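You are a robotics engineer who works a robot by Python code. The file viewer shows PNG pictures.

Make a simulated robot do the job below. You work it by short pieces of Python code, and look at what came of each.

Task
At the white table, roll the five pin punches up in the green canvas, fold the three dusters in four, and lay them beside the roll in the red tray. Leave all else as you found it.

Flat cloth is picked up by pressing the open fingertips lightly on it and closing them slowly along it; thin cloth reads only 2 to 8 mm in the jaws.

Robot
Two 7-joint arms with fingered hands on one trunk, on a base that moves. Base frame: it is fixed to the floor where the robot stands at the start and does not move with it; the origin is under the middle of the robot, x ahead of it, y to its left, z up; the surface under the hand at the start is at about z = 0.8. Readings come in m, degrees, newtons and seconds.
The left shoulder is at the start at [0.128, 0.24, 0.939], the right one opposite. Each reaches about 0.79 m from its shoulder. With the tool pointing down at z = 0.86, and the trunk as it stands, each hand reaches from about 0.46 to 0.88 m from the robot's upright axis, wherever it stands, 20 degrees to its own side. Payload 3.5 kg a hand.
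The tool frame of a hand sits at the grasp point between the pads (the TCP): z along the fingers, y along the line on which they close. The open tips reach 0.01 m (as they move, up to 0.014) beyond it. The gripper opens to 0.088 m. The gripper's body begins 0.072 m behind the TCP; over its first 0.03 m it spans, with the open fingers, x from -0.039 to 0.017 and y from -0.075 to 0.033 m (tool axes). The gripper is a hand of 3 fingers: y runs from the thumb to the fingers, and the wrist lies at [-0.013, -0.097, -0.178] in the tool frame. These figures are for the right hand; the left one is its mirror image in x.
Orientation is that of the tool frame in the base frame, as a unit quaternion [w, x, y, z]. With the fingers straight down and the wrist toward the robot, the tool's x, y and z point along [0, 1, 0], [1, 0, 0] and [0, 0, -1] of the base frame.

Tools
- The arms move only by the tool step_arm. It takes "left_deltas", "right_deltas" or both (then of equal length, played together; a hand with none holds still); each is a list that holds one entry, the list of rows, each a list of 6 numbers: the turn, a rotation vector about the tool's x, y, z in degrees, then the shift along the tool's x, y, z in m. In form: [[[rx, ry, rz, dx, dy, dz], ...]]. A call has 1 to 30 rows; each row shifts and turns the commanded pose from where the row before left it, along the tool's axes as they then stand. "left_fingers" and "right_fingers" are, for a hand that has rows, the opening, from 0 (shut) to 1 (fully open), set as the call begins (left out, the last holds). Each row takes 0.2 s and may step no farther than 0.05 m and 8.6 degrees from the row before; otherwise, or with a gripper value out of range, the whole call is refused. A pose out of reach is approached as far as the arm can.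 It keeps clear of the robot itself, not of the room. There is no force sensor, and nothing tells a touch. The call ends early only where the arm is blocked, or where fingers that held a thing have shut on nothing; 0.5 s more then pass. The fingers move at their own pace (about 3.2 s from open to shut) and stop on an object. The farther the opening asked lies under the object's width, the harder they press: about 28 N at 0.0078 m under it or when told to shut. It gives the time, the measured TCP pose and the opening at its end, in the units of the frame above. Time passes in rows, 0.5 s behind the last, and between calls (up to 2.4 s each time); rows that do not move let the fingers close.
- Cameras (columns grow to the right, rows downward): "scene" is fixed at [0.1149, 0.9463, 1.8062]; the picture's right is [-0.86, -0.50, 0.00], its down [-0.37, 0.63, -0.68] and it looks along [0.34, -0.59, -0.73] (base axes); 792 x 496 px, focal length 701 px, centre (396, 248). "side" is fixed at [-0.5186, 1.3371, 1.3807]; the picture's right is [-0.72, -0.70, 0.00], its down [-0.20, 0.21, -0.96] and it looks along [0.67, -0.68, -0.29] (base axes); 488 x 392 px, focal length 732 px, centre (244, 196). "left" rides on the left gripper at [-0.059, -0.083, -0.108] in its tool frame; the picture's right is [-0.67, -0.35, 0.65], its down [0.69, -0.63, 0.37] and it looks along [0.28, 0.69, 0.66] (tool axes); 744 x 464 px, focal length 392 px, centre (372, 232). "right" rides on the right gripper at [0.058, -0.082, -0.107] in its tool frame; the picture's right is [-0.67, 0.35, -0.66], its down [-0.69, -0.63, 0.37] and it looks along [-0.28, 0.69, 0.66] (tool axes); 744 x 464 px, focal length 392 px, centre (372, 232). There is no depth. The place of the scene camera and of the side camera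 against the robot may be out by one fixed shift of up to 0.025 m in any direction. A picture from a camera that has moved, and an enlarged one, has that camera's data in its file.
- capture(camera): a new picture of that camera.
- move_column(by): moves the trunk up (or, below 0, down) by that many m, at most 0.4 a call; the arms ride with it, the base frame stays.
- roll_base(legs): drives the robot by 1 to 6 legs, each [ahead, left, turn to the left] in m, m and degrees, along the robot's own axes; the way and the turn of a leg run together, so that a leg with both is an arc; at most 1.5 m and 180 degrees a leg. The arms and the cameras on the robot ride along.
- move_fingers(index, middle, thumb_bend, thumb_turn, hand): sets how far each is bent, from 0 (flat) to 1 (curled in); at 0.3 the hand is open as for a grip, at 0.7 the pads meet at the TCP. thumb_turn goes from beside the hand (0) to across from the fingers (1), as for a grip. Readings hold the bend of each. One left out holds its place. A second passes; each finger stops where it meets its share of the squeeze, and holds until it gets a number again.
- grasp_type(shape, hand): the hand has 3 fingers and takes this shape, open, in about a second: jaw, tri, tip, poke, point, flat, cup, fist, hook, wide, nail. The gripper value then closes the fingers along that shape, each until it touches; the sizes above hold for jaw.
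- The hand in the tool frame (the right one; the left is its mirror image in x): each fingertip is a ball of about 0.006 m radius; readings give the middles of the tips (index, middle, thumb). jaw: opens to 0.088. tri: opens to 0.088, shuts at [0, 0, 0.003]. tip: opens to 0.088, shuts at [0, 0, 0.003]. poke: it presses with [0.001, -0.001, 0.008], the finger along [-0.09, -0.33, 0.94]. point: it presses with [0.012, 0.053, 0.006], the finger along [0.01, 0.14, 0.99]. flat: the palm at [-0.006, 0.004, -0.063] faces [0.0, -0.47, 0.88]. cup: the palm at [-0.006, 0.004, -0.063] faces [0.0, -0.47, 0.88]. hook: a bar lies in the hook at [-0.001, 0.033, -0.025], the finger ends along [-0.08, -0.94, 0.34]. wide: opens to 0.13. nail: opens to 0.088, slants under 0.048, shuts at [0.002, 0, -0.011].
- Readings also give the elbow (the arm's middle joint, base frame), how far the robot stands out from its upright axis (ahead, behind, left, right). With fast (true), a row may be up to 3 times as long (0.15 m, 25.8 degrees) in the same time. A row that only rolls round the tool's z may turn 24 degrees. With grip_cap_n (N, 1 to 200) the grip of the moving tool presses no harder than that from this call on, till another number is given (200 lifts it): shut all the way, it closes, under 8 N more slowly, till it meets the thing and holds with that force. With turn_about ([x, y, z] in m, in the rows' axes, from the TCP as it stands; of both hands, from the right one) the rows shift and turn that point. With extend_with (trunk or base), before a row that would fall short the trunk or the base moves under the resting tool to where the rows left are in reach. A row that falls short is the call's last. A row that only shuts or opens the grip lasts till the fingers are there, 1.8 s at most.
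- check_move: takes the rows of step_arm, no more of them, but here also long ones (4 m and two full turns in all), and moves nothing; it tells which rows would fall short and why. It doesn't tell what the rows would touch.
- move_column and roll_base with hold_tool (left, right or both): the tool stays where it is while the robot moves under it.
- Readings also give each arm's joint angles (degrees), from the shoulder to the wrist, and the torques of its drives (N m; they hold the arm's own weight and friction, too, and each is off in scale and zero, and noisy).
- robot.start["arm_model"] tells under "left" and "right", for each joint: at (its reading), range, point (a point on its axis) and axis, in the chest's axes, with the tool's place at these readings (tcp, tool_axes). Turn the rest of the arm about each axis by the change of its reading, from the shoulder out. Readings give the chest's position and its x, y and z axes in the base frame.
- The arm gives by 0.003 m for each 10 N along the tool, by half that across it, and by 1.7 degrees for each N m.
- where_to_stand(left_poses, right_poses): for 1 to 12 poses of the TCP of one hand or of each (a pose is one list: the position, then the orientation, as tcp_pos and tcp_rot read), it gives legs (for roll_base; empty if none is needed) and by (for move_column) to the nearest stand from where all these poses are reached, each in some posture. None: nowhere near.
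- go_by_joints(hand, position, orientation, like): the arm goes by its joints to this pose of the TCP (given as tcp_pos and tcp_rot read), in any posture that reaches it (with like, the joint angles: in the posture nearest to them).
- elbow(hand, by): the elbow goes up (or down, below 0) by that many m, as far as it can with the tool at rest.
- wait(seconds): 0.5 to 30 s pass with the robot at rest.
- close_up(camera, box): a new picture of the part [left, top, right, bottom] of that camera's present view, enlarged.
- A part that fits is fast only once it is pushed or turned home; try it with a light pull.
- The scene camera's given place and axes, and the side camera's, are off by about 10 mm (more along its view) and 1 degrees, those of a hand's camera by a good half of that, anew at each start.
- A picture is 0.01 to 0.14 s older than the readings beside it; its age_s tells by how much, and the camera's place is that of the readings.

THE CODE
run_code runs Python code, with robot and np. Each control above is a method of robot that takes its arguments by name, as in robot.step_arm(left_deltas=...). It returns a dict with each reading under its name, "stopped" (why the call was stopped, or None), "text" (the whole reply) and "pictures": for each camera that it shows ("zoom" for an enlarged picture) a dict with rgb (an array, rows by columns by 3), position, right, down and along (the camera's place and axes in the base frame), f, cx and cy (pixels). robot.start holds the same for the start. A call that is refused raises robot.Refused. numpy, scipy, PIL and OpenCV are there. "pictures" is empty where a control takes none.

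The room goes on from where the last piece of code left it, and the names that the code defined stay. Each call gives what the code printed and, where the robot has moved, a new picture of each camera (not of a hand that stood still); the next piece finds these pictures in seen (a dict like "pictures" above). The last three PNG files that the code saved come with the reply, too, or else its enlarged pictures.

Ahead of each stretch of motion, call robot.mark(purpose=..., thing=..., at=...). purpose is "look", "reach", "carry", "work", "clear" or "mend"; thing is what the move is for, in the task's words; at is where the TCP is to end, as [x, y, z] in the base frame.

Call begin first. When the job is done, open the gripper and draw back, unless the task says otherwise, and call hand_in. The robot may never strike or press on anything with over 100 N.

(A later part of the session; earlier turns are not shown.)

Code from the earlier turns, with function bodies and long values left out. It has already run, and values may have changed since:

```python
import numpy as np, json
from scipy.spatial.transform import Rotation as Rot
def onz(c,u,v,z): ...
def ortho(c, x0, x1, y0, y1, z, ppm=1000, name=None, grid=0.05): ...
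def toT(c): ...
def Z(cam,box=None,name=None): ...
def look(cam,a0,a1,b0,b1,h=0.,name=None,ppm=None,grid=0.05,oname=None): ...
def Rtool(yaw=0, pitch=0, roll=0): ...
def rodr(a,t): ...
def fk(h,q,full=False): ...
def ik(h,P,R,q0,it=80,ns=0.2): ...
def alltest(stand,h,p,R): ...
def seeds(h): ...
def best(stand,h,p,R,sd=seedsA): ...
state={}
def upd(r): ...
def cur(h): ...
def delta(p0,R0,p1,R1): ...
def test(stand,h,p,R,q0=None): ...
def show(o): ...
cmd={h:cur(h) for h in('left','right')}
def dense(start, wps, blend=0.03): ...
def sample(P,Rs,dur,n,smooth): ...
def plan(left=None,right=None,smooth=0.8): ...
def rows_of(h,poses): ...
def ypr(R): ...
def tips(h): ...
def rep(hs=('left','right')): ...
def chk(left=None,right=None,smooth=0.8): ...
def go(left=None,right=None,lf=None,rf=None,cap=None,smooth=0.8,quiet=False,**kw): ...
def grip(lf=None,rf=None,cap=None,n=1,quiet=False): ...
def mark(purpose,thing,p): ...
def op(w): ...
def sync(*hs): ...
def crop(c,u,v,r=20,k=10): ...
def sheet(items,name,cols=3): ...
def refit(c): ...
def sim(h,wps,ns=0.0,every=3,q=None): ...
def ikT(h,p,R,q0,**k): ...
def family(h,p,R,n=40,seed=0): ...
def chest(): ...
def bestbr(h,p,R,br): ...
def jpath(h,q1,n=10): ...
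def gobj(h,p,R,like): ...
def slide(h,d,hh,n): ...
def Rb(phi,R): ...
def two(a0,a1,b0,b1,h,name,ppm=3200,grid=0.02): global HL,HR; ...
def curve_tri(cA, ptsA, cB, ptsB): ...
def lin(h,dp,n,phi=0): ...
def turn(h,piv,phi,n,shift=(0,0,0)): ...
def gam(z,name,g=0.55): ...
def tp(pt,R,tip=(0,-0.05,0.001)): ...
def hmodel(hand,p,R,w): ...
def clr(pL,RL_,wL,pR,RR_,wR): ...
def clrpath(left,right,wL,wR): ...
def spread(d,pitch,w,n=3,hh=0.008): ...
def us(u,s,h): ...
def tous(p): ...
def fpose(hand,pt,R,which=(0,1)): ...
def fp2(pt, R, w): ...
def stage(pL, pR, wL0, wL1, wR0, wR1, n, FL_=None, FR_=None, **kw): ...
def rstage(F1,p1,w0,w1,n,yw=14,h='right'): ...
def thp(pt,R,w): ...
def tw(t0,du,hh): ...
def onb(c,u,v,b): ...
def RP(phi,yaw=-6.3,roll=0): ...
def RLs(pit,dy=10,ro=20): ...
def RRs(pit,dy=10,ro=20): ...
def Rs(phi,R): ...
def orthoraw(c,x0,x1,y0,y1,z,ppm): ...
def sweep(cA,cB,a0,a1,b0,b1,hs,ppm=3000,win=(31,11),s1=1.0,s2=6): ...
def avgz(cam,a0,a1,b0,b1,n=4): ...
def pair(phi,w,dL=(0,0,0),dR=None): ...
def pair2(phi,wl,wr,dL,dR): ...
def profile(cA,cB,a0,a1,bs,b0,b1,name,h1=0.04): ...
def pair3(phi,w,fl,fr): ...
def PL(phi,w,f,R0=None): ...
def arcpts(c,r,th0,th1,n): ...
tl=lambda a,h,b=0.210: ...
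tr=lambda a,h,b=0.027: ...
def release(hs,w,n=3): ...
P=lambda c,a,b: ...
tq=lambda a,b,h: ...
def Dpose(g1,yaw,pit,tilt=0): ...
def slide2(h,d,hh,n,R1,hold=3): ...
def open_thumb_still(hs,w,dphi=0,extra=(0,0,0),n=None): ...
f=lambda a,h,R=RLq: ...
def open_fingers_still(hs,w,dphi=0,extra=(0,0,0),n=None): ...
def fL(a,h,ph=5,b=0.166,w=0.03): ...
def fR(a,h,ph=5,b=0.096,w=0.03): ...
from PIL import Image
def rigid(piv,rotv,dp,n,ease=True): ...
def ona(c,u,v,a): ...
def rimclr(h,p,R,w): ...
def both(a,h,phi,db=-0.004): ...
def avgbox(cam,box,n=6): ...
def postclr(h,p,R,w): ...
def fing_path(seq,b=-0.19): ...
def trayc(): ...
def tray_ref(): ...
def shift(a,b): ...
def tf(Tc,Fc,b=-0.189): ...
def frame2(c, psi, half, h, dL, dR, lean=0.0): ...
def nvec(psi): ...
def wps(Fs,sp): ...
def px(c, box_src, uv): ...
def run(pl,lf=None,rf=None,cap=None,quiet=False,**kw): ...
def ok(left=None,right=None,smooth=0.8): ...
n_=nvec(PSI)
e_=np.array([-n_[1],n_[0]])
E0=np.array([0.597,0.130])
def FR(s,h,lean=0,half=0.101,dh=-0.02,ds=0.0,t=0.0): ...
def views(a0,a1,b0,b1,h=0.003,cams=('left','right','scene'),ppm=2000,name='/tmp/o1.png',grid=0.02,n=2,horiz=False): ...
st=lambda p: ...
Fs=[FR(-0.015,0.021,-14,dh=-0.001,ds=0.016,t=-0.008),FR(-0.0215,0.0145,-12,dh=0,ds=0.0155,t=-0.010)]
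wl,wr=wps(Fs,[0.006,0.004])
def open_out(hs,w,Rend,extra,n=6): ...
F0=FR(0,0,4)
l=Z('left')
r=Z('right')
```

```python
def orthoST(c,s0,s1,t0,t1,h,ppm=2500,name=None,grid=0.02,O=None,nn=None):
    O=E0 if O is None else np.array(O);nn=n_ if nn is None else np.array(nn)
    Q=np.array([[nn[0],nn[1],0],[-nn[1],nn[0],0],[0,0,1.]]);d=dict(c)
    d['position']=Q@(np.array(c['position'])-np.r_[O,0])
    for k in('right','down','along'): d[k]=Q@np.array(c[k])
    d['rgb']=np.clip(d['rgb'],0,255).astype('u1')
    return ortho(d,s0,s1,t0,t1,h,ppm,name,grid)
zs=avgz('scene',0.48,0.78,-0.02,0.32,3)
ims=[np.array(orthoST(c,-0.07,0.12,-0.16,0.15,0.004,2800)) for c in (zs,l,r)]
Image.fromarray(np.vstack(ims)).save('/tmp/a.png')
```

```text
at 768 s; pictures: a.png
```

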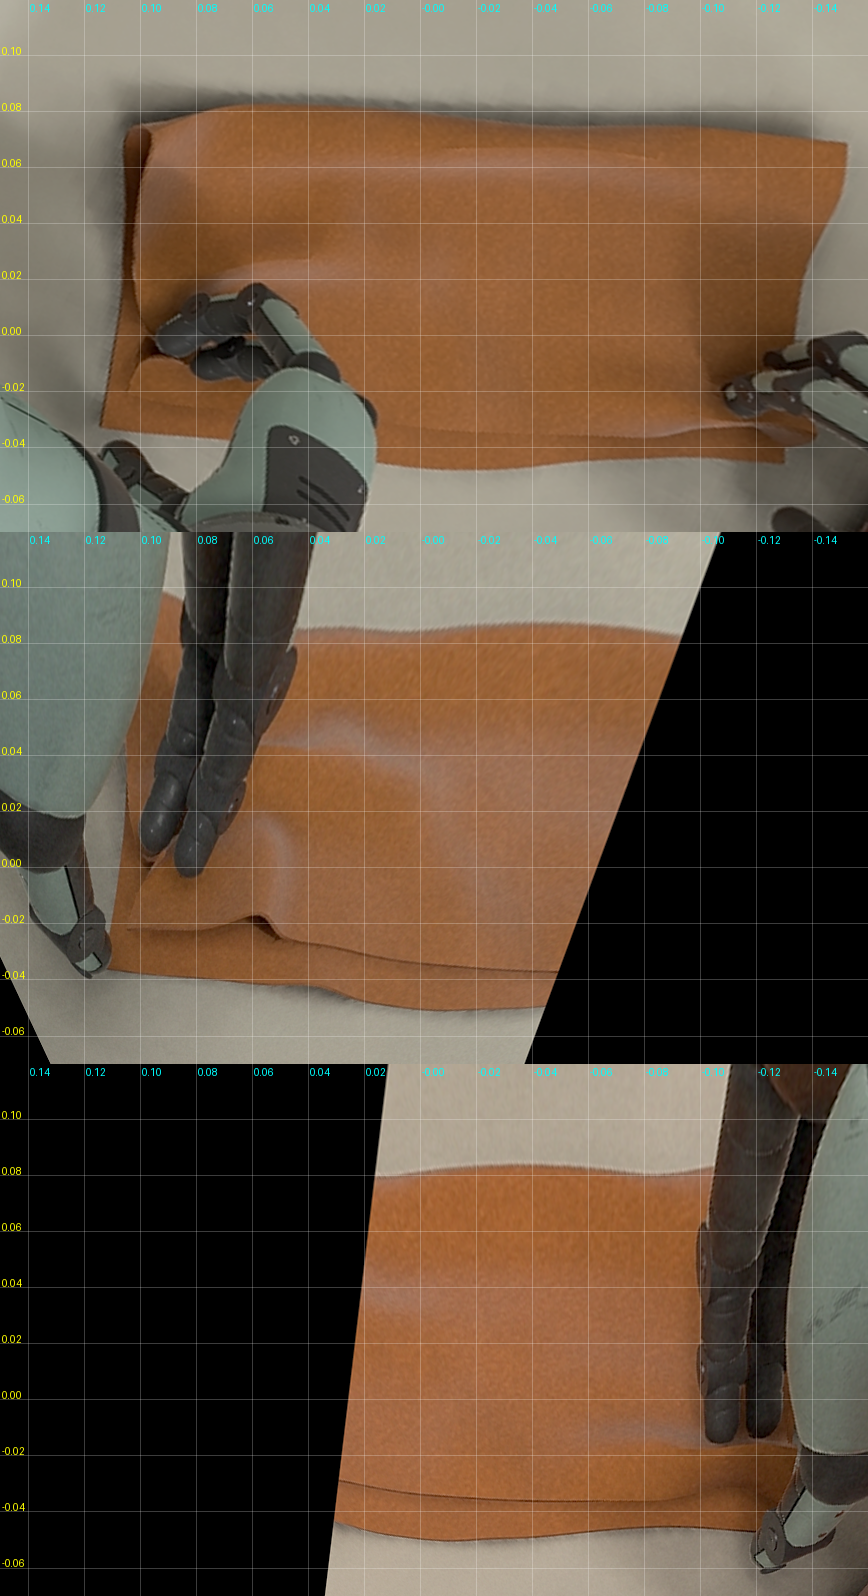

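```python
def P_(s,t,h): return np.r_[E0+s*n_+t*e_,h]
cp,C=chest();print(cp,C)
print('left second fold')
wl=[(P_(0.0,0.11,0.05),Rtool(-25,0,0),0.02),(P_(0.012,0.108,0.009),Rtool(-50,0,0),0.02),(P_(0.012,0.04,0.10),Rtool(-50,0,0),0.02),(P_(0.012,-0.06,0.09),Rtool(-50,-10,0),0.02),(P_(0.012,-0.125,0.02),Rtool(-50,-20,0),0.02)]
sim('left',wl)
print('right pick and place')
wr=[(P_(0.0,-0.1,0.10),Rtool(10,0,0),0.03),(P_(0.012,-0.02,0.012),Rtool(-50,0,0),0.03),(P_(0.012,-0.02,0.19),Rtool(-50,0,0),0.03),(np.array([0.635,-0.31,0.17]),Rtool(-70,0,0),0.03),(np.array([0.635,-0.21,0.02]),Rtool(-90,0,0),0.03)]
sim('right',wr)
print([ (j['range']) for j in robot.start['arm_model']['right']['joints']] if 'joints' in robot.start['arm_model']['right'] else robot.start['arm_model']['right'])
```

```text
[0.1021 0.0875 0.336 ] [[ 0.9876 -0.0013  0.1573]
 [ 0.0012  1.      0.0004]
 [-0.1572 -0.0003  0.9876]]
left second fold
0 [0.52 0.2  0.02] err 0.000 m 19 [ 69  53 -79 125  61 -94 123] el [0.39 0.5  0.26] wr [0.43 0.22 0.2 ]
3 [0.52 0.21 0.04] err 0.000 m 17 [ 70  62 -79 127  56 -75  96] el [0.37 0.53 0.29] wr [0.44 0.26 0.22]
6 [0.53 0.22 0.03] err 0.000 m 23 [ 70  65 -82 121  56 -50  63] el [0.36 0.54 0.3 ] wr [0.47 0.29 0.2 ]
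9 [0.55 0.21 0.03] err 0.000 m 29 [ 77  64 -87 115  67 -41  44] el [0.38 0.53 0.32] wr [0.5  0.29 0.21]
12 [0.57 0.18 0.08] err 0.000 m 32 [ 85  61 -86 112  78 -45  43] el [0.4  0.51 0.35] wr [0.52 0.26 0.26]
15 [0.6  0.14 0.1 ] err 0.000 m 43 [ 91  52 -87 101  89 -50  39] el [0.43 0.46 0.36] wr [0.56 0.22 0.28]
18 [0.64 0.1  0.09] err 0.000 m 60 [ 95  38 -87  82 101 -57  32] el [0.45 0.39 0.35] wr [0.61 0.16 0.28]
21 [0.67 0.06 0.05] err 0.000 m 45 [ 93  22 -87  58 110 -63  22] el [0.46 0.31 0.32] wr [0.65 0.11 0.25]
24 [0.69 0.04 0.02] err 0.000 m 20 [ 92   3 -83  22 117 -71   5] el [0.44 0.22 0.28] wr [0.68 0.07 0.22]
right pick and place
0 [0.64 0.02 0.02] err 0.000 m 53 [ 54  30 -38  85  77 -83  20] el [ 0.39 -0.24  0.16] wr [ 0.6  -0.05  0.21]
3 [0.65 0.04 0.06] err 0.000 m 51 [ 57  28 -38  91  66 -91  50] el [ 0.4  -0.23  0.17] wr [ 0.58 -0.02  0.24]
6 [0.66 0.05 0.09] err 0.000 m 45 [  61   22  -39   91   59 -106   79] el [ 0.41 -0.2   0.18] wr [0.57 0.03 0.27]
9 [0.65 0.08 0.07] err 0.000 m 35 [  60   12  -41   87   52 -121  106] el [ 0.4  -0.15  0.16] wr [0.55 0.08 0.25]
12 [0.63 0.1  0.04] err 0.000 m 23 [  59    0  -39   75   45 -133  129] el [ 0.38 -0.09  0.15] wr [0.54 0.14 0.22]
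15 [0.62 0.12 0.03] err 0.000 m 12 [  61  -11  -33   62   41 -142  147] el [ 0.37 -0.03  0.16] wr [0.55 0.19 0.21]
18 [0.62 0.12 0.11] err 0.000 m 2 [  65  -17  -18   68   42 -162  149] el [ 0.37 -0.    0.18] wr [0.55 0.19 0.29]
21 [0.62 0.11 0.19] err 0.017 m 0 [  71  -23   -3   71   29 -164  137] el [0.37 0.02 0.2 ] wr [0.55 0.17 0.36]
24 [0.62 0.02 0.19] err 0.000 m 0 [  64  -23    4   86   17 -164  123] el [0.36 0.01 0.18] wr [0.56 0.09 0.36]
27 [ 0.63 -0.07  0.18] err 0.000 m 0 [  60  -15    8   95   18 -164  116] el [ 0.37 -0.03  0.16] wr [0.57 0.01 0.36]
30 [ 0.63 -0.16  0.18] err 0.000 m 1 [  57   -6   13   99   22 -163  111] el [ 0.38 -0.08  0.14] wr [ 0.57 -0.08  0.35]
33 [ 0.63 -0.25  0.17] err 0.000 m 5 [  55    5   18   98   27 -159  106] el [ 0.39 -0.14  0.14] wr [ 0.58 -0.16  0.35]
36 [ 0.64 -0.3   0.15] err 0.000 m 11 [  52   12   19   94   28 -153  108] el [ 0.38 -0.18  0.14] wr [ 0.59 -0.21  0.33]
39 [ 0.64 -0.25  0.07] err 0.000 m 16 [  48    5   13   87   19 -148  122] el [ 0.36 -0.15  0.11] wr [ 0.61 -0.15  0.25]
42 [ 0.64 -0.21  0.02] err 0.000 m 20 [  47    0   11   79   13 -144  133] el [ 0.35 -0.13  0.11] wr [ 0.62 -0.11  0.2 ]
{'at': [151.49, 51.94, -74.3, 108.91, -123.94, 119.33, -130.36], 'range': [[-66.0, 170.0], [-23.0, 147.0], [-147.0, 147.0], [2.0, 144.0], [-164.0, 164.0], [-164.0, 164.0], [-172.0, 172.0]], 'point': [[0.0357, -0.1743, -0.0003], [0.0451, -0.2306, 0.0354], [0.0802, -0.2606, 0.1131], [0.1628, -0.3036, 0.3044], [0.164, -0.2131, 0.3361], [0.1436, -0.02, 0.3466], [0.1919, -0.02, 0.3203]], 'axis': [[-0.0007, -0.9557, 0.2943], [0.8807, -0.14, -0.4525], [0.3887, -0.332, 0.8595], [-0.9211, -0.1176, 0.3712], [-0.105, 0.993, 0.054], [0.1234, 0.5613, -0.8184], [0.8783, 0.0009, -0.4781]], 'slides': [False, False, False, False, False, False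, False], 'tcp': [0.3054, -0.0072, 0.2248], 'tool_axes': [[-0.0008, 1.0, 0.0005], [0.9104, 0.0005, 0.4137], [0.4137, 0.0008, -0.9104]]}
at 768 s; pictures: none, as the robot has not moved
```

```python
def armclr(h,wp,every=2,q=None,show=True):
    cp,C=chest();q=np.array(state[h+'_joint angles']) if q is None else q;ps=plan(**{h:wp})[h]
    lo=np.array([0.508,-1.3,-1]);hi=np.array([0.92,-0.358,1]);out=[]
    for i,(p,R) in enumerate(ps):
        q,err,m,pts=ik(h,C.T@(p-cp),C.T@R,q,it=14,ns=0.0)
        el=C@pts[3]+cp;wr=C@pts[5]+cp
        d=min(np.linalg.norm(x-np.clip(x,lo,hi)) for x in np.linspace(el,wr,20))-0.045
        out.append((err,m,d,postclr(h,p,R,0.02)))
        if show and (i%every==0 or i==len(ps)-1): print(i,np.round(p,2),'err %.3f m %.0f post %.3f hand %.3f'%out[-1],np.round(q).astype(int),'el',np.round(el,2),'wr',np.round(wr,2))
    return q,np.array(out)
A=lambda *x:np.array(x,float)
wr=[(A(0.60,-0.06,0.10),Rtool(25,0,0),0.03),(A(0.55,-0.15,0.14),Rtool(10,0,0),0.03),(A(0.585,0.07,0.06),Rtool(0,0,0),0.03),(A(0.585,0.07,0.01),Rtool(0,0,0),0.03),(A(0.64,0.05,0.18),Rtool(0,0,0),0.03),(A(0.68,-0.262,0.18),Rtool(0,0,0),0.03),(A(0.69,-0.262,0.12),Rtool(0,0,0),0.03),(A(0.59,-0.262,0.025),Rtool(0,20,0),0.03)]
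armclr('right',wr,3)
wl=[(P_(0.02,0.10,0.04),Rtool(-50,0,0),0.02),(P_(0.02,0.10,0.009),Rtool(-50,0,0),0.02),(A(0.59,0.16,0.14),Rtool(-35,0,0),0.03),(A(0.68,0.08,0.26),Rtool(0,0,0),0.03),(A(0.62,0.08,0.18),Rtool(0,0,0),0.03),(A(0.565,0.08,0.11),Rtool(0,0,0),0.03),(A(0.65,0.08,0.08),Rtool(0,-10,0),0.03),(A(0.69,0.08,0.02),Rtool(0,-20,0),0.03)]
sim('left',wl)
```

```text
0 [0.64 0.01 0.03] err 0.000 m 54 post 0.119 hand 0.245 [ 53  31 -37  87  78 -84  21] el [ 0.38 -0.25  0.16] wr [ 0.59 -0.06  0.21]
3 [ 0.61 -0.05  0.08] err 0.000 m 35 post 0.102 hand 0.204 [ 48  43 -33 109  74 -93  51] el [ 0.36 -0.31  0.17] wr [ 0.53 -0.1   0.26]
6 [ 0.57 -0.11  0.12] err 0.000 m 21 post 0.101 hand 0.156 [  42   55  -26  123   79 -101   71] el [ 0.32 -0.37  0.2 ] wr [ 0.48 -0.15  0.3 ]
9 [ 0.56 -0.11  0.12] err 0.000 m 17 post 0.109 hand 0.179 [  44   55  -29  127   78 -109   86] el [ 0.32 -0.37  0.2 ] wr [ 0.46 -0.13  0.3 ]
12 [ 0.57 -0.02  0.09] err 0.000 m 24 post 0.107 hand 0.266 [  52   40  -42  120   69 -117  100] el [ 0.37 -0.29  0.18] wr [ 0.47 -0.04  0.27]
15 [0.58 0.06 0.06] err 0.000 m 37 post 0.137 hand 0.352 [  57   26  -50  107   61 -119  107] el [ 0.39 -0.22  0.16] wr [0.49 0.04 0.24]
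18 [0.59 0.07 0.04] err 0.000 m 43 post 0.144 hand 0.362 [  57   24  -52  101   56 -113  105] el [ 0.39 -0.21  0.16] wr [0.5  0.05 0.22]
21 [0.62 0.06 0.12] err 0.000 m 41 post 0.133 hand 0.352 [  65   25  -44  101   69 -123  105] el [ 0.42 -0.2   0.2 ] wr [0.52 0.04 0.3 ]
24 [0.64 0.02 0.18] err 0.000 m 37 post 0.113 hand 0.317 [  69   30  -38  100   78 -127  102] el [ 0.43 -0.22  0.23] wr [0.55 0.01 0.36]
27 [ 0.66 -0.07  0.18] err 0.000 m 40 post 0.083 hand 0.228 [  62   40  -30  104   79 -120   90] el [ 0.4  -0.28  0.22] wr [ 0.56 -0.08  0.36]
30 [ 0.67 -0.16  0.18] err 0.000 m 42 post 0.063 hand 0.138 [  56   49  -22  102   80 -112   75] el [ 0.37 -0.33  0.22] wr [ 0.57 -0.17  0.36]
33 [ 0.68 -0.24  0.18] err 0.000 m 49 post 0.018 hand 0.050 [  50   55  -14   95   81 -104   58] el [ 0.35 -0.36  0.23] wr [ 0.58 -0.26  0.36]
36 [ 0.68 -0.26  0.11] err 0.000 m 50 post 0.013 hand 0.033 [ 41  52 -12  94  70 -91  49] el [ 0.32 -0.36  0.19] wr [ 0.58 -0.27  0.29]
39 [ 0.62 -0.26  0.05] err 0.000 m 33 post 0.044 hand 0.039 [ 16  50  -6 111  48 -69  48] el [ 0.21 -0.38  0.14] wr [ 0.48 -0.27  0.2 ]
41 [ 0.59 -0.26  0.02] err 0.000 m 29 post 0.064 hand 0.045 [  7  46  -4 115  37 -59  46] el [ 0.17 -0.37  0.12] wr [ 0.44 -0.27  0.16]
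0 [0.52 0.2  0.02] err 0.000 m 19 [ 69  53 -79 125  61 -94 123] el [0.39 0.5  0.26] wr [0.43 0.22 0.2 ]
3 [0.53 0.21 0.03] err 0.000 m 20 [ 69  60 -79 124  56 -71  93] el [0.38 0.52 0.28] wr [0.45 0.25 0.21]
6 [0.54 0.22 0.04] err 0.000 m 25 [ 73  65 -82 119  62 -49  58] el [0.37 0.54 0.31] wr [0.48 0.29 0.21]
9 [0.55 0.22 0.02] err 0.000 m 30 [ 74  64 -85 114  66 -41  43] el [0.37 0.53 0.31] wr [0.5 0.3 0.2]
12 [0.57 0.18 0.09] err 0.000 m 29 [ 83  61 -82 115  73 -54  59] el [0.4  0.51 0.34] wr [0.51 0.25 0.27]
15 [0.61 0.14 0.17] err 0.000 m 35 [ 95  54 -81 109  83 -68  76] el [0.42 0.46 0.38] wr [0.53 0.2  0.34]
18 [0.66 0.1  0.23] err 0.000 m 52 [107  42 -82  92  93 -82  94] el [0.44 0.39 0.42] wr [0.56 0.13 0.41]
21 [0.65 0.08 0.22] err 0.000 m 55 [111  37 -86  89  95 -88 107] el [0.45 0.36 0.43] wr [0.56 0.09 0.4 ]
24 [0.6  0.08 0.15] err 0.000 m 41 [107  37 -91 103  86 -88 123] el [0.45 0.36 0.41] wr [0.5  0.09 0.33]
27 [0.6  0.08 0.1 ] err 0.000 m 46 [101  34 -93  98  83 -84 120] el [0.46 0.36 0.38] wr [0.52 0.09 0.28]
30 [0.67 0.08 0.05] err 0.000 m 46 [ 94  23 -89  65  94 -76  89] el [0.46 0.32 0.32] wr [0.62 0.09 0.25]
32 [0.69 0.08 0.02] err 0.000 m 38 [ 91  15 -86  45 100 -75  74] el [0.45 0.28 0.29] wr [0.66 0.09 0.22]
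at 768 s; pictures: none, as the robot has not moved
```

```python
sync('left','right')
pl_,Rl_=cmd['left'];pr_,Rr_=cmd['right']
wl=[(pl_+A(0,0,0.022),Rtool(-3,0,0),0.012),(P_(0.0,0.098,0.045),Rtool(-30,0,0),0.015),(P_(0.02,0.098,0.034),Rtool(-50,-0.7,0),0.012)]
wr=[(pr_+A(0,0.002,0.04),Rtool(48,0,0),0.015),(A(0.61,-0.04,0.11),Rtool(25,0,0),0.03),(A(0.59,-0.11,0.12),Rtool(8,0,0),0.025)]
ok(wl,wr);print(clrpath(wl,wr,0.038,0.038),min(rimclr('right',p,R,0.038) for p,R in plan(wl,wr)['right']))
mark('reach','orange duster (short edge, second fold)',wl[-1][0])
go(wl,wr,lf=op(0.040),rf=op(0.040))
l=Z('left');r=Z('right');zs=avgz('scene',0.48,0.78,-0.02,0.32,3);zd=look('side',0.48,0.70,0.1,0.32,0.005,'/tmp/b.png')
ims=[np.array(orthoST(c,-0.07,0.12,-0.16,0.15,0.004,2800)) for c in (zs,l,r)]
Image.fromarray(np.vstack(ims)).save('/tmp/a.png')
```

```text
12 rows: every row is in reach
left fingertips at the last pose, as now bent (base frame): [[0.483, 0.347, 0.83], [0.491, 0.358, 0.83], [0.448, 0.376, 0.83]]
right fingertips at the last pose, as now bent (base frame): [[0.615, 0.072, 0.917], [0.62, 0.059, 0.917], [0.576, 0.049, 0.917]]
(np.float64(0.138), 12, 12) (np.float64(0.0202), 2)
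left p [0.5498 0.2179 0.0333] ypr [-50.2  -0.7   0.1] off [ 0.5 -0.1 -0.7] w 0.0403 el [0.37 0.53 0.33] q [ 78  66 -87 116  68 -41  42]
    tips [[0.5617, 0.1949, 0.0296], [0.5728, 0.2046, 0.0296], [0.5337, 0.2377, 0.0319]] bend [0.52, 0.52, 0.51, 1.0]
right p [ 0.5888 -0.1109  0.1201] ypr [ 8.  -0.1  0.1] off [-1.2 -0.9  0.1] w 0.0391 el [ 0.33 -0.35  0.19] q [  45   51  -27  121   76 -108   80]
    tips [[0.6139, -0.102, 0.1173], [0.6168, -0.1167, 0.1169], [0.5615, -0.1149, 0.1168]] bend [0.52, 0.52, 0.53, 1.0]
at 771 s; pictures: scene, right, left, side, b.png, a.png
```

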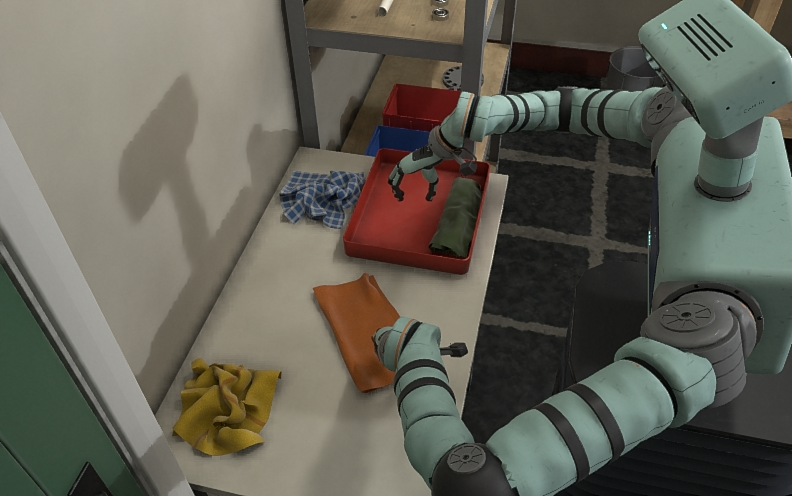

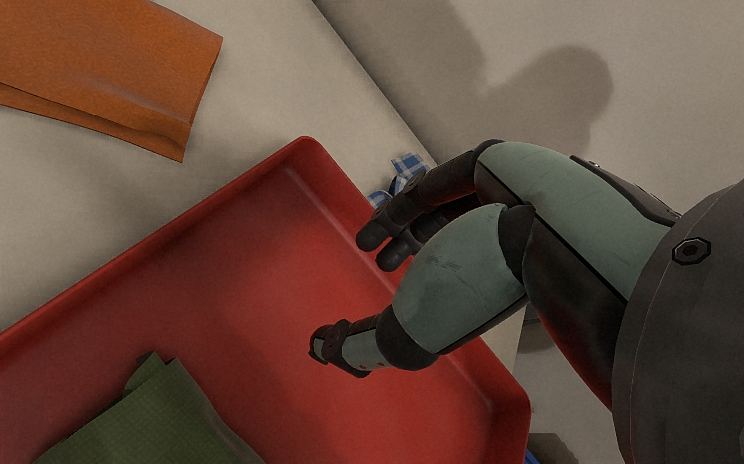

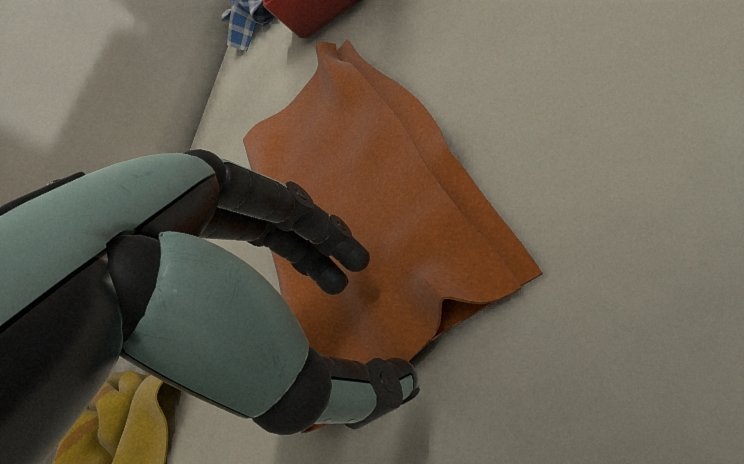

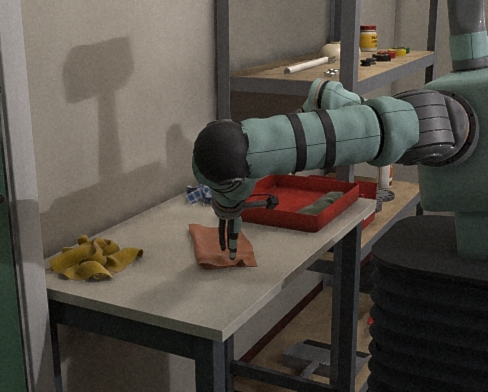

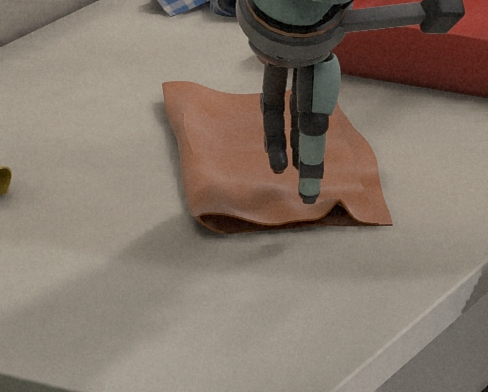

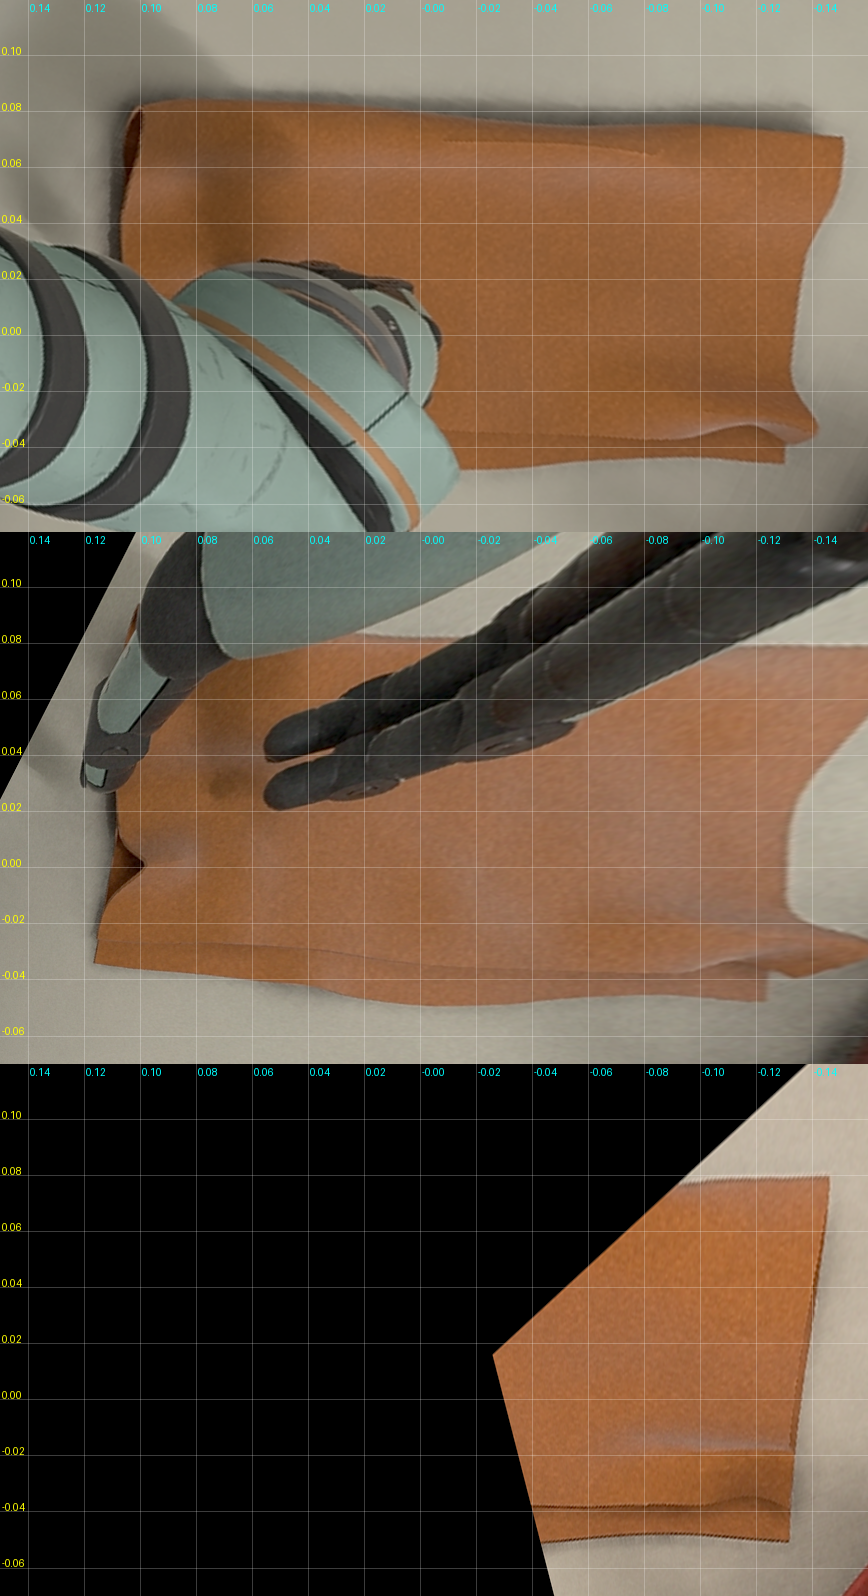

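```python
def pinch_pose(f,yaw,w,hf,ht,pmax=15,roll=0):
    pit=np.clip(np.degrees(np.arcsin(np.clip((hf-ht)/(w+0.012),-1,1))),-pmax,pmax);R=Rtool(yaw,pit,roll)
    dz=(w+0.012)*np.sin(np.radians(pit));hf_=(hf+ht)/2+dz/2
    return np.array(fp2(np.r_[f[:2],hf_],R,w)),R
def pinch_rows(f,yaw,w0,hf,ht,ffrac=0.0,rate=0.0048,wend=0.004,hold=2,pmax=15):
    # fingers start at f; they travel ffrac of the closing distance toward the thumb
    d=np.array([np.cos(np.radians(yaw)),np.sin(np.radians(yaw))]);n=int(np.ceil((w0-wend)/rate));out=[]
    for i in range(n+hold):
        w=max(wend,w0-rate*(i+1));out.append(pinch_pose(np.array(f[:2])-d*ffrac*(w0-w),yaw,w,hf,ht,pmax))
    return out
sync('left');f=P_(0.022,0.081,0)
p0,R0=pinch_pose(f,-50,0.040,0.0080,0.0045)
print(p0,ypr(R0))
mark('reach','orange duster (short edge, both layers)',p0)
go(left=[(p0+A(0,0,0.008),R0,0.008),(p0,R0,0.004)])
rows=pinch_rows(f,-50,0.040,0.0080,0.0045,0.1)
run({'left':rows},lf=0,cap=7)
zd=look('side',0.48,0.64,0.14,0.29,0.005,'/tmp/b.png');l=Z('left',[250,180,560,464],'/tmp/a.png')
```

```text
[0.5453 0.2258 0.0095] [-50.    3.9   0. ]
left p [0.5451 0.2255 0.0112] ypr [-49.7   3.8   0. ] off [-0.2 -0.4  1.7] w 0.0403 el [0.36 0.55 0.3 ] q [ 70  67 -84 116  57 -35  44]
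    tips [[0.5573, 0.2024, 0.0095], [0.5683, 0.2123, 0.0095], [0.5279, 0.2463, 0.0075]] bend [0.52, 0.52, 0.51, 1.0]
left p [0.5537 0.2156 0.0122] ypr [-49.7  12.5  -0.2] off [-0.6  0.5  2.7] w 0.0 el [0.34 0.56 0.28] q [ 61  67 -78 116  45 -28  46]
    tips [[0.5505, 0.2109, 0.0092], [0.5609, 0.2218, 0.0089], [0.5503, 0.2205, 0.0088]] bend [0.71, 0.71, 0.7, 1.0]
at 775 s; pictures: scene, left, side, b.png, a.png
```

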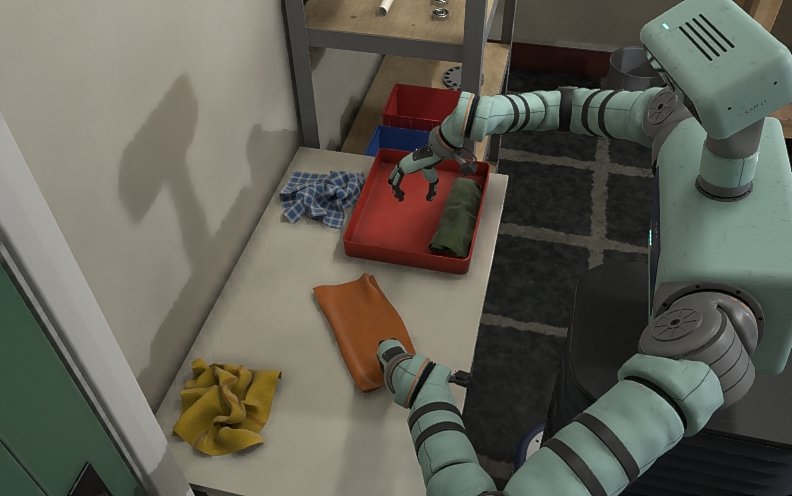

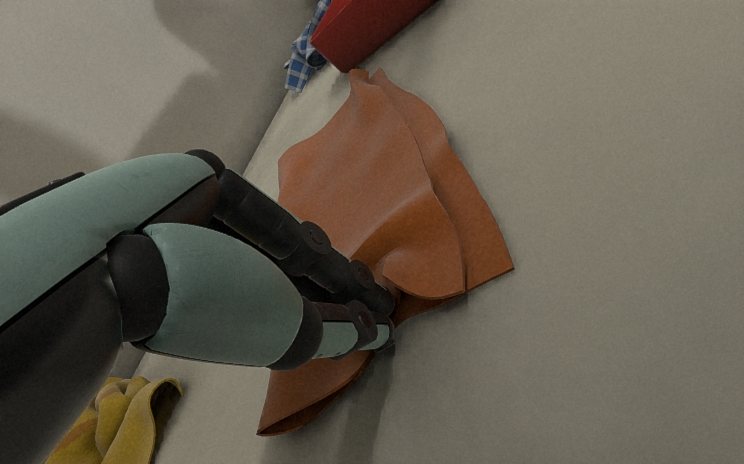

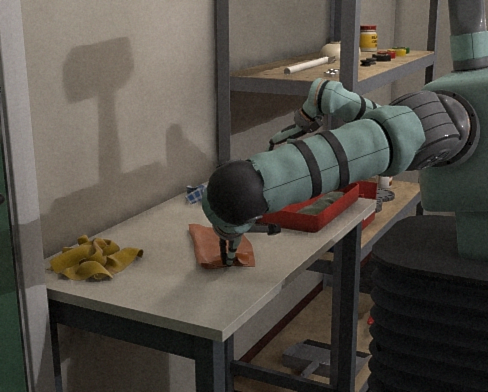

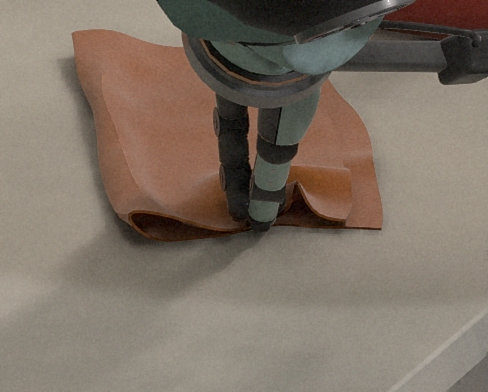

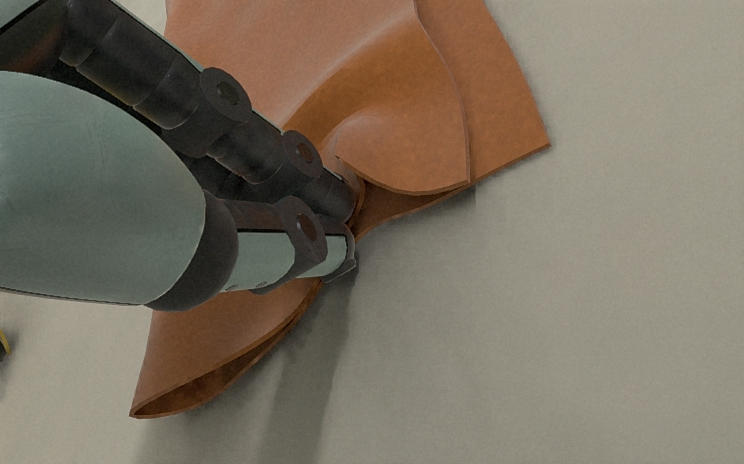

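```python
p,R=cmd['left']
mark('work','orange duster (second fold)',p+A(0,0,0.022))
try: go(left=[(p+A(0,0,0.022),Rtool(-50,6,0),0.005)])
except RuntimeError as e: print(e)
zd=look('side',0.48,0.64,0.14,0.29,0.005,'/tmp/b.png');l=Z('left',[250,180,560,464],'/tmp/a.png')
```

```text
left p [0.5543 0.2152 0.032 ] ypr [-49.8   6.2  -0.3] off [-0.1  0.1  0.5] w 0.0 el [0.36 0.55 0.31] q [ 71  67 -83 117  58 -35  44]
    tips [[0.5518, 0.2103, 0.0285], [0.5639, 0.2193, 0.0297], [0.5518, 0.2192, 0.0287]] bend [0.7, 0.71, 0.7, 1.0]
at 778 s; pictures: scene, left, side, b.png, a.png
```

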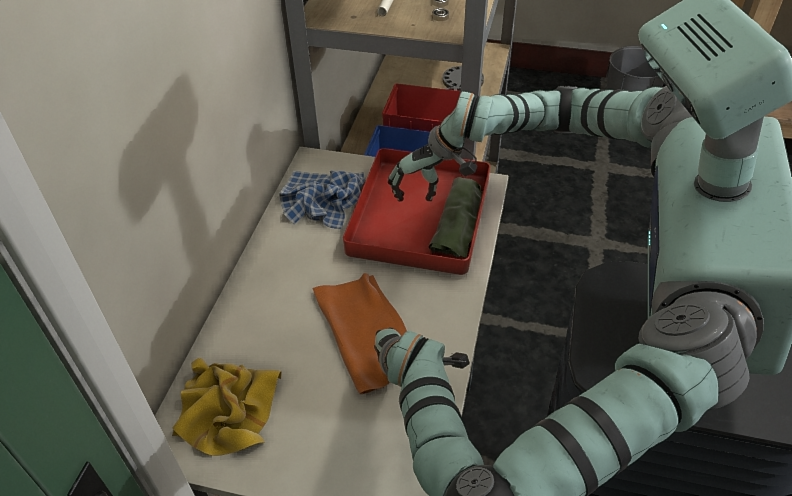

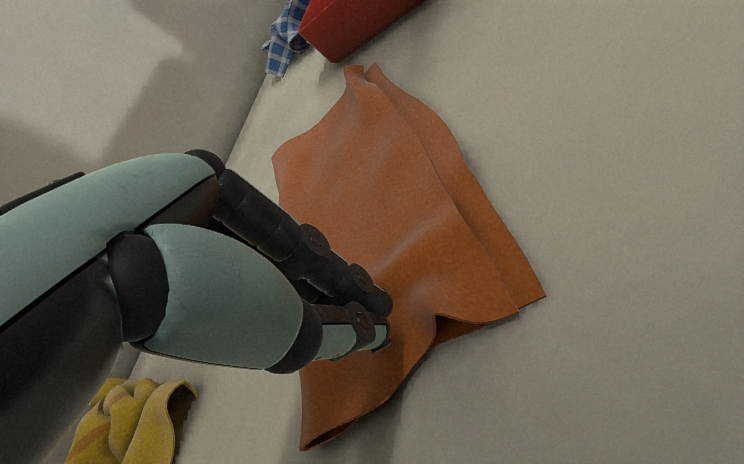

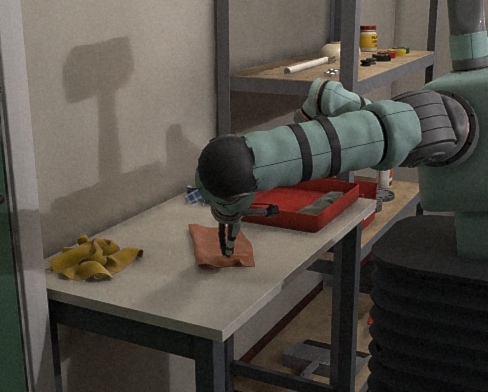

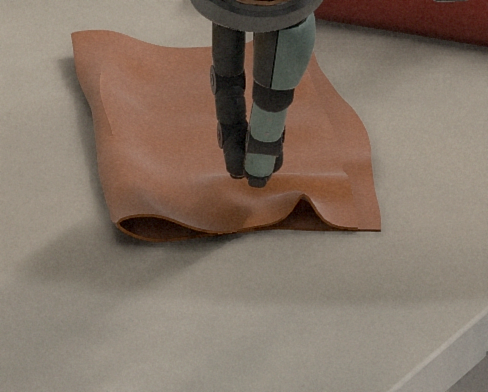

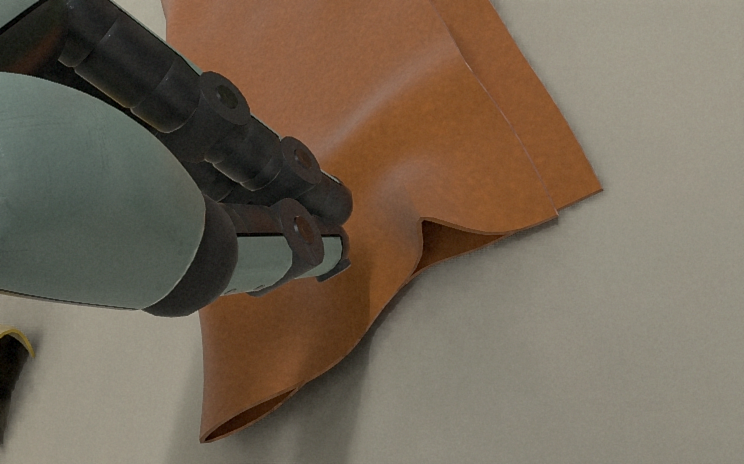

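```python
l=avgbox('left',[0,0,744,464],3);zs=avgz('scene',0.48,0.78,-0.02,0.32,3);zd=avgz('side',0.48,0.64,0.14,0.29,3)
ims=[np.array(orthoST(c,-0.06,0.10,0.02,0.14,0.003,4500,grid=0.01)) for c in (l,zd)]
Image.fromarray(np.hstack(ims)).save('/tmp/a.png')
```

```text
at 779 s; pictures: a.png
```

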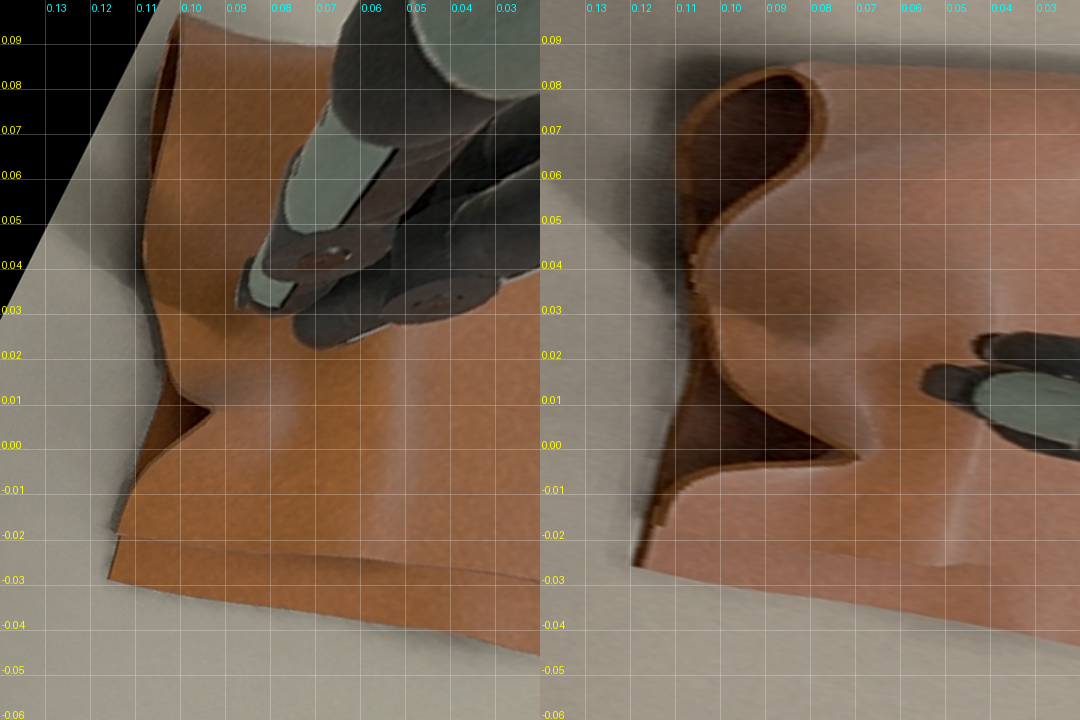

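```python
sync('left');R0=Rtool(-50,0,0);p0=P_(0.027,0.0735,0.0098)
mark('mend','orange duster (short edge, both layers)',p0)
run({'left':[(p,R) for p,R in plan(left=[(P_(0.026,0.076,0.030),R0,0.002),(p0+A(0,0,0.012),R0,0.0025)])['left']]},lf=op(0.038),quiet=True)
go(left=[(p0,R0,0.004)])
run({'left':[(p0,R0)]*9},lf=0,cap=7)
l=Z('left',[250,180,560,464],'/tmp/a.png')
mark('work','orange duster (second fold)',p0+A(0,0,0.028))
try: go(left=[(p0+A(0,0,0.028),R0,0.005)])
except RuntimeError as e: print(e)
zd=look('side',0.48,0.64,0.14,0.29,0.005,'/tmp/b.png')
```

```text
left p [0.5702 0.2031 0.0112] ypr [-49.7  -0.    0.4] off [-0.2 -0.6  1.4] w 0.0365 el [0.39 0.52 0.3 ] q [ 76  60 -87 109  66 -39  41]
    tips [[0.5822, 0.1802, 0.0081], [0.5929, 0.1897, 0.0081], [0.5536, 0.2229, 0.0079]] bend [0.53, 0.53, 0.54, 1.0]
left p [0.5705 0.2023 0.0114] ypr [-49.7   0.1   0.4] off [ 0.  -1.4  1.6] w 0.0004 el [0.39 0.52 0.3 ] q [ 76  60 -87 109  66 -39  41]
    tips [[0.5685, 0.1959, 0.0077], [0.5805, 0.2059, 0.0081], [0.5642, 0.2105, 0.0078]] bend [0.7, 0.7, 0.67, 1.0]
left p [0.5706 0.203  0.0377] ypr [-49.7  -0.    0.4] off [ 0.1 -0.7 -0.1] w 0.0004 el [0.39 0.52 0.33] q [ 80  62 -88 112  70 -40  42]
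    tips [[0.5686, 0.1966, 0.034], [0.5806, 0.2066, 0.0344], [0.5642, 0.2117, 0.0358]] bend [0.7, 0.71, 0.67, 1.0]
at 789 s; pictures: scene, left, side, a.png, b.png
```

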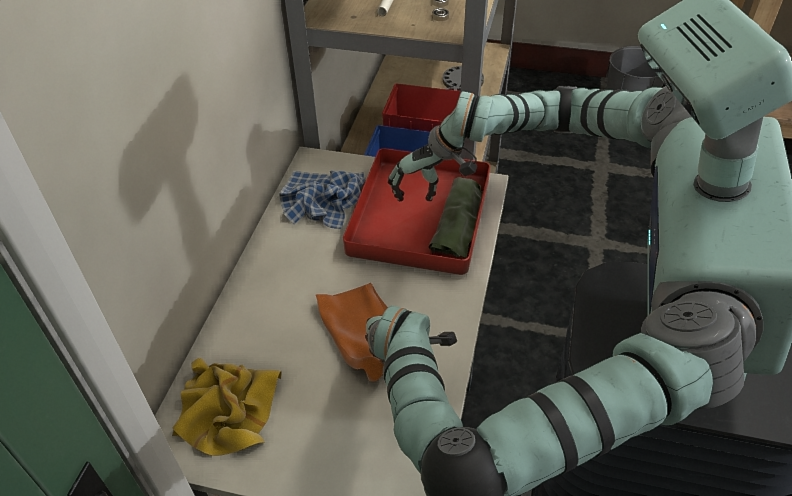

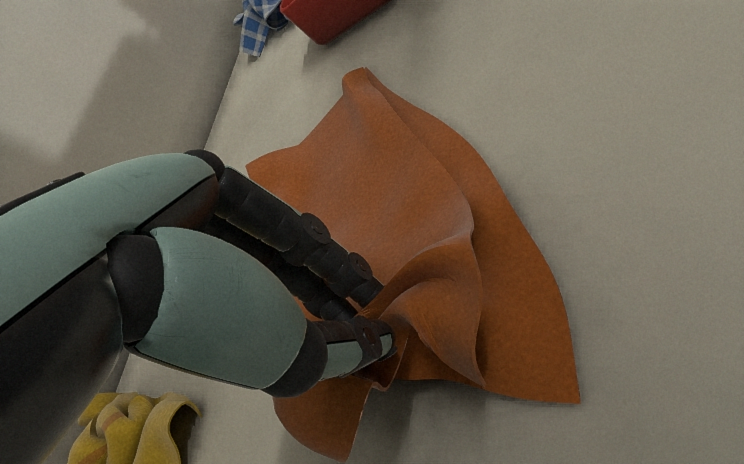

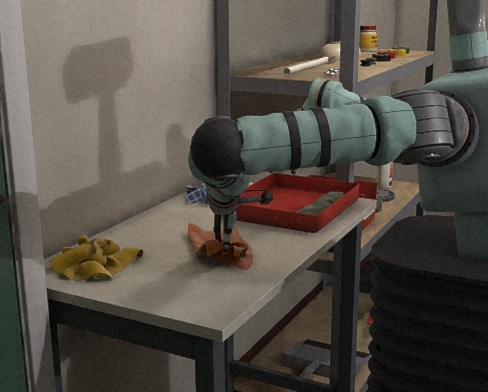

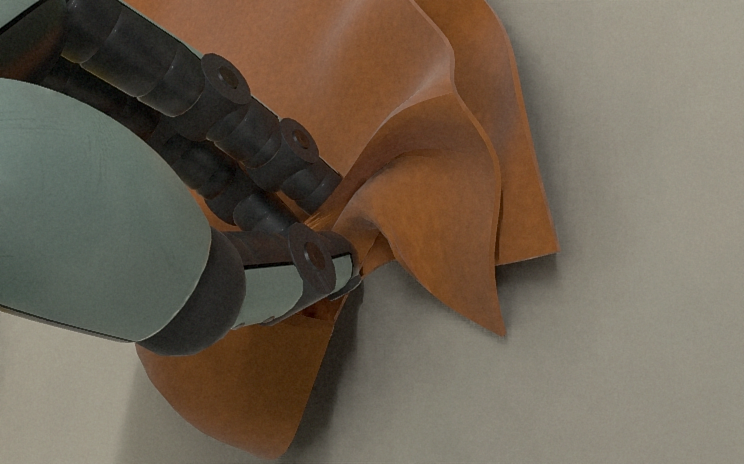

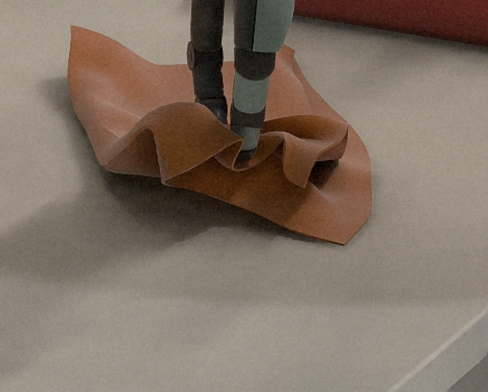

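```python
lc=l
l=avgbox('left',[0,0,744,464],2);r=avgbox('right',[0,0,372,232],2);zs=avgz('scene',0.48,0.78,-0.02,0.32,3);zd=avgz('side',0.48,0.74,0.0,0.29,3)
ims=[np.array(orthoST(c,-0.07,0.12,-0.15,0.14,0.003,2800,grid=0.02)) for c in (lc,l,zs)]
Image.fromarray(np.vstack(ims)).save('/tmp/a.png')
gam(zd,'/tmp/b.png',0.8);gam(zs,'/tmp/c.png',0.8)
```

```text
at 789 s; pictures: a.png, b.png, c.png
```

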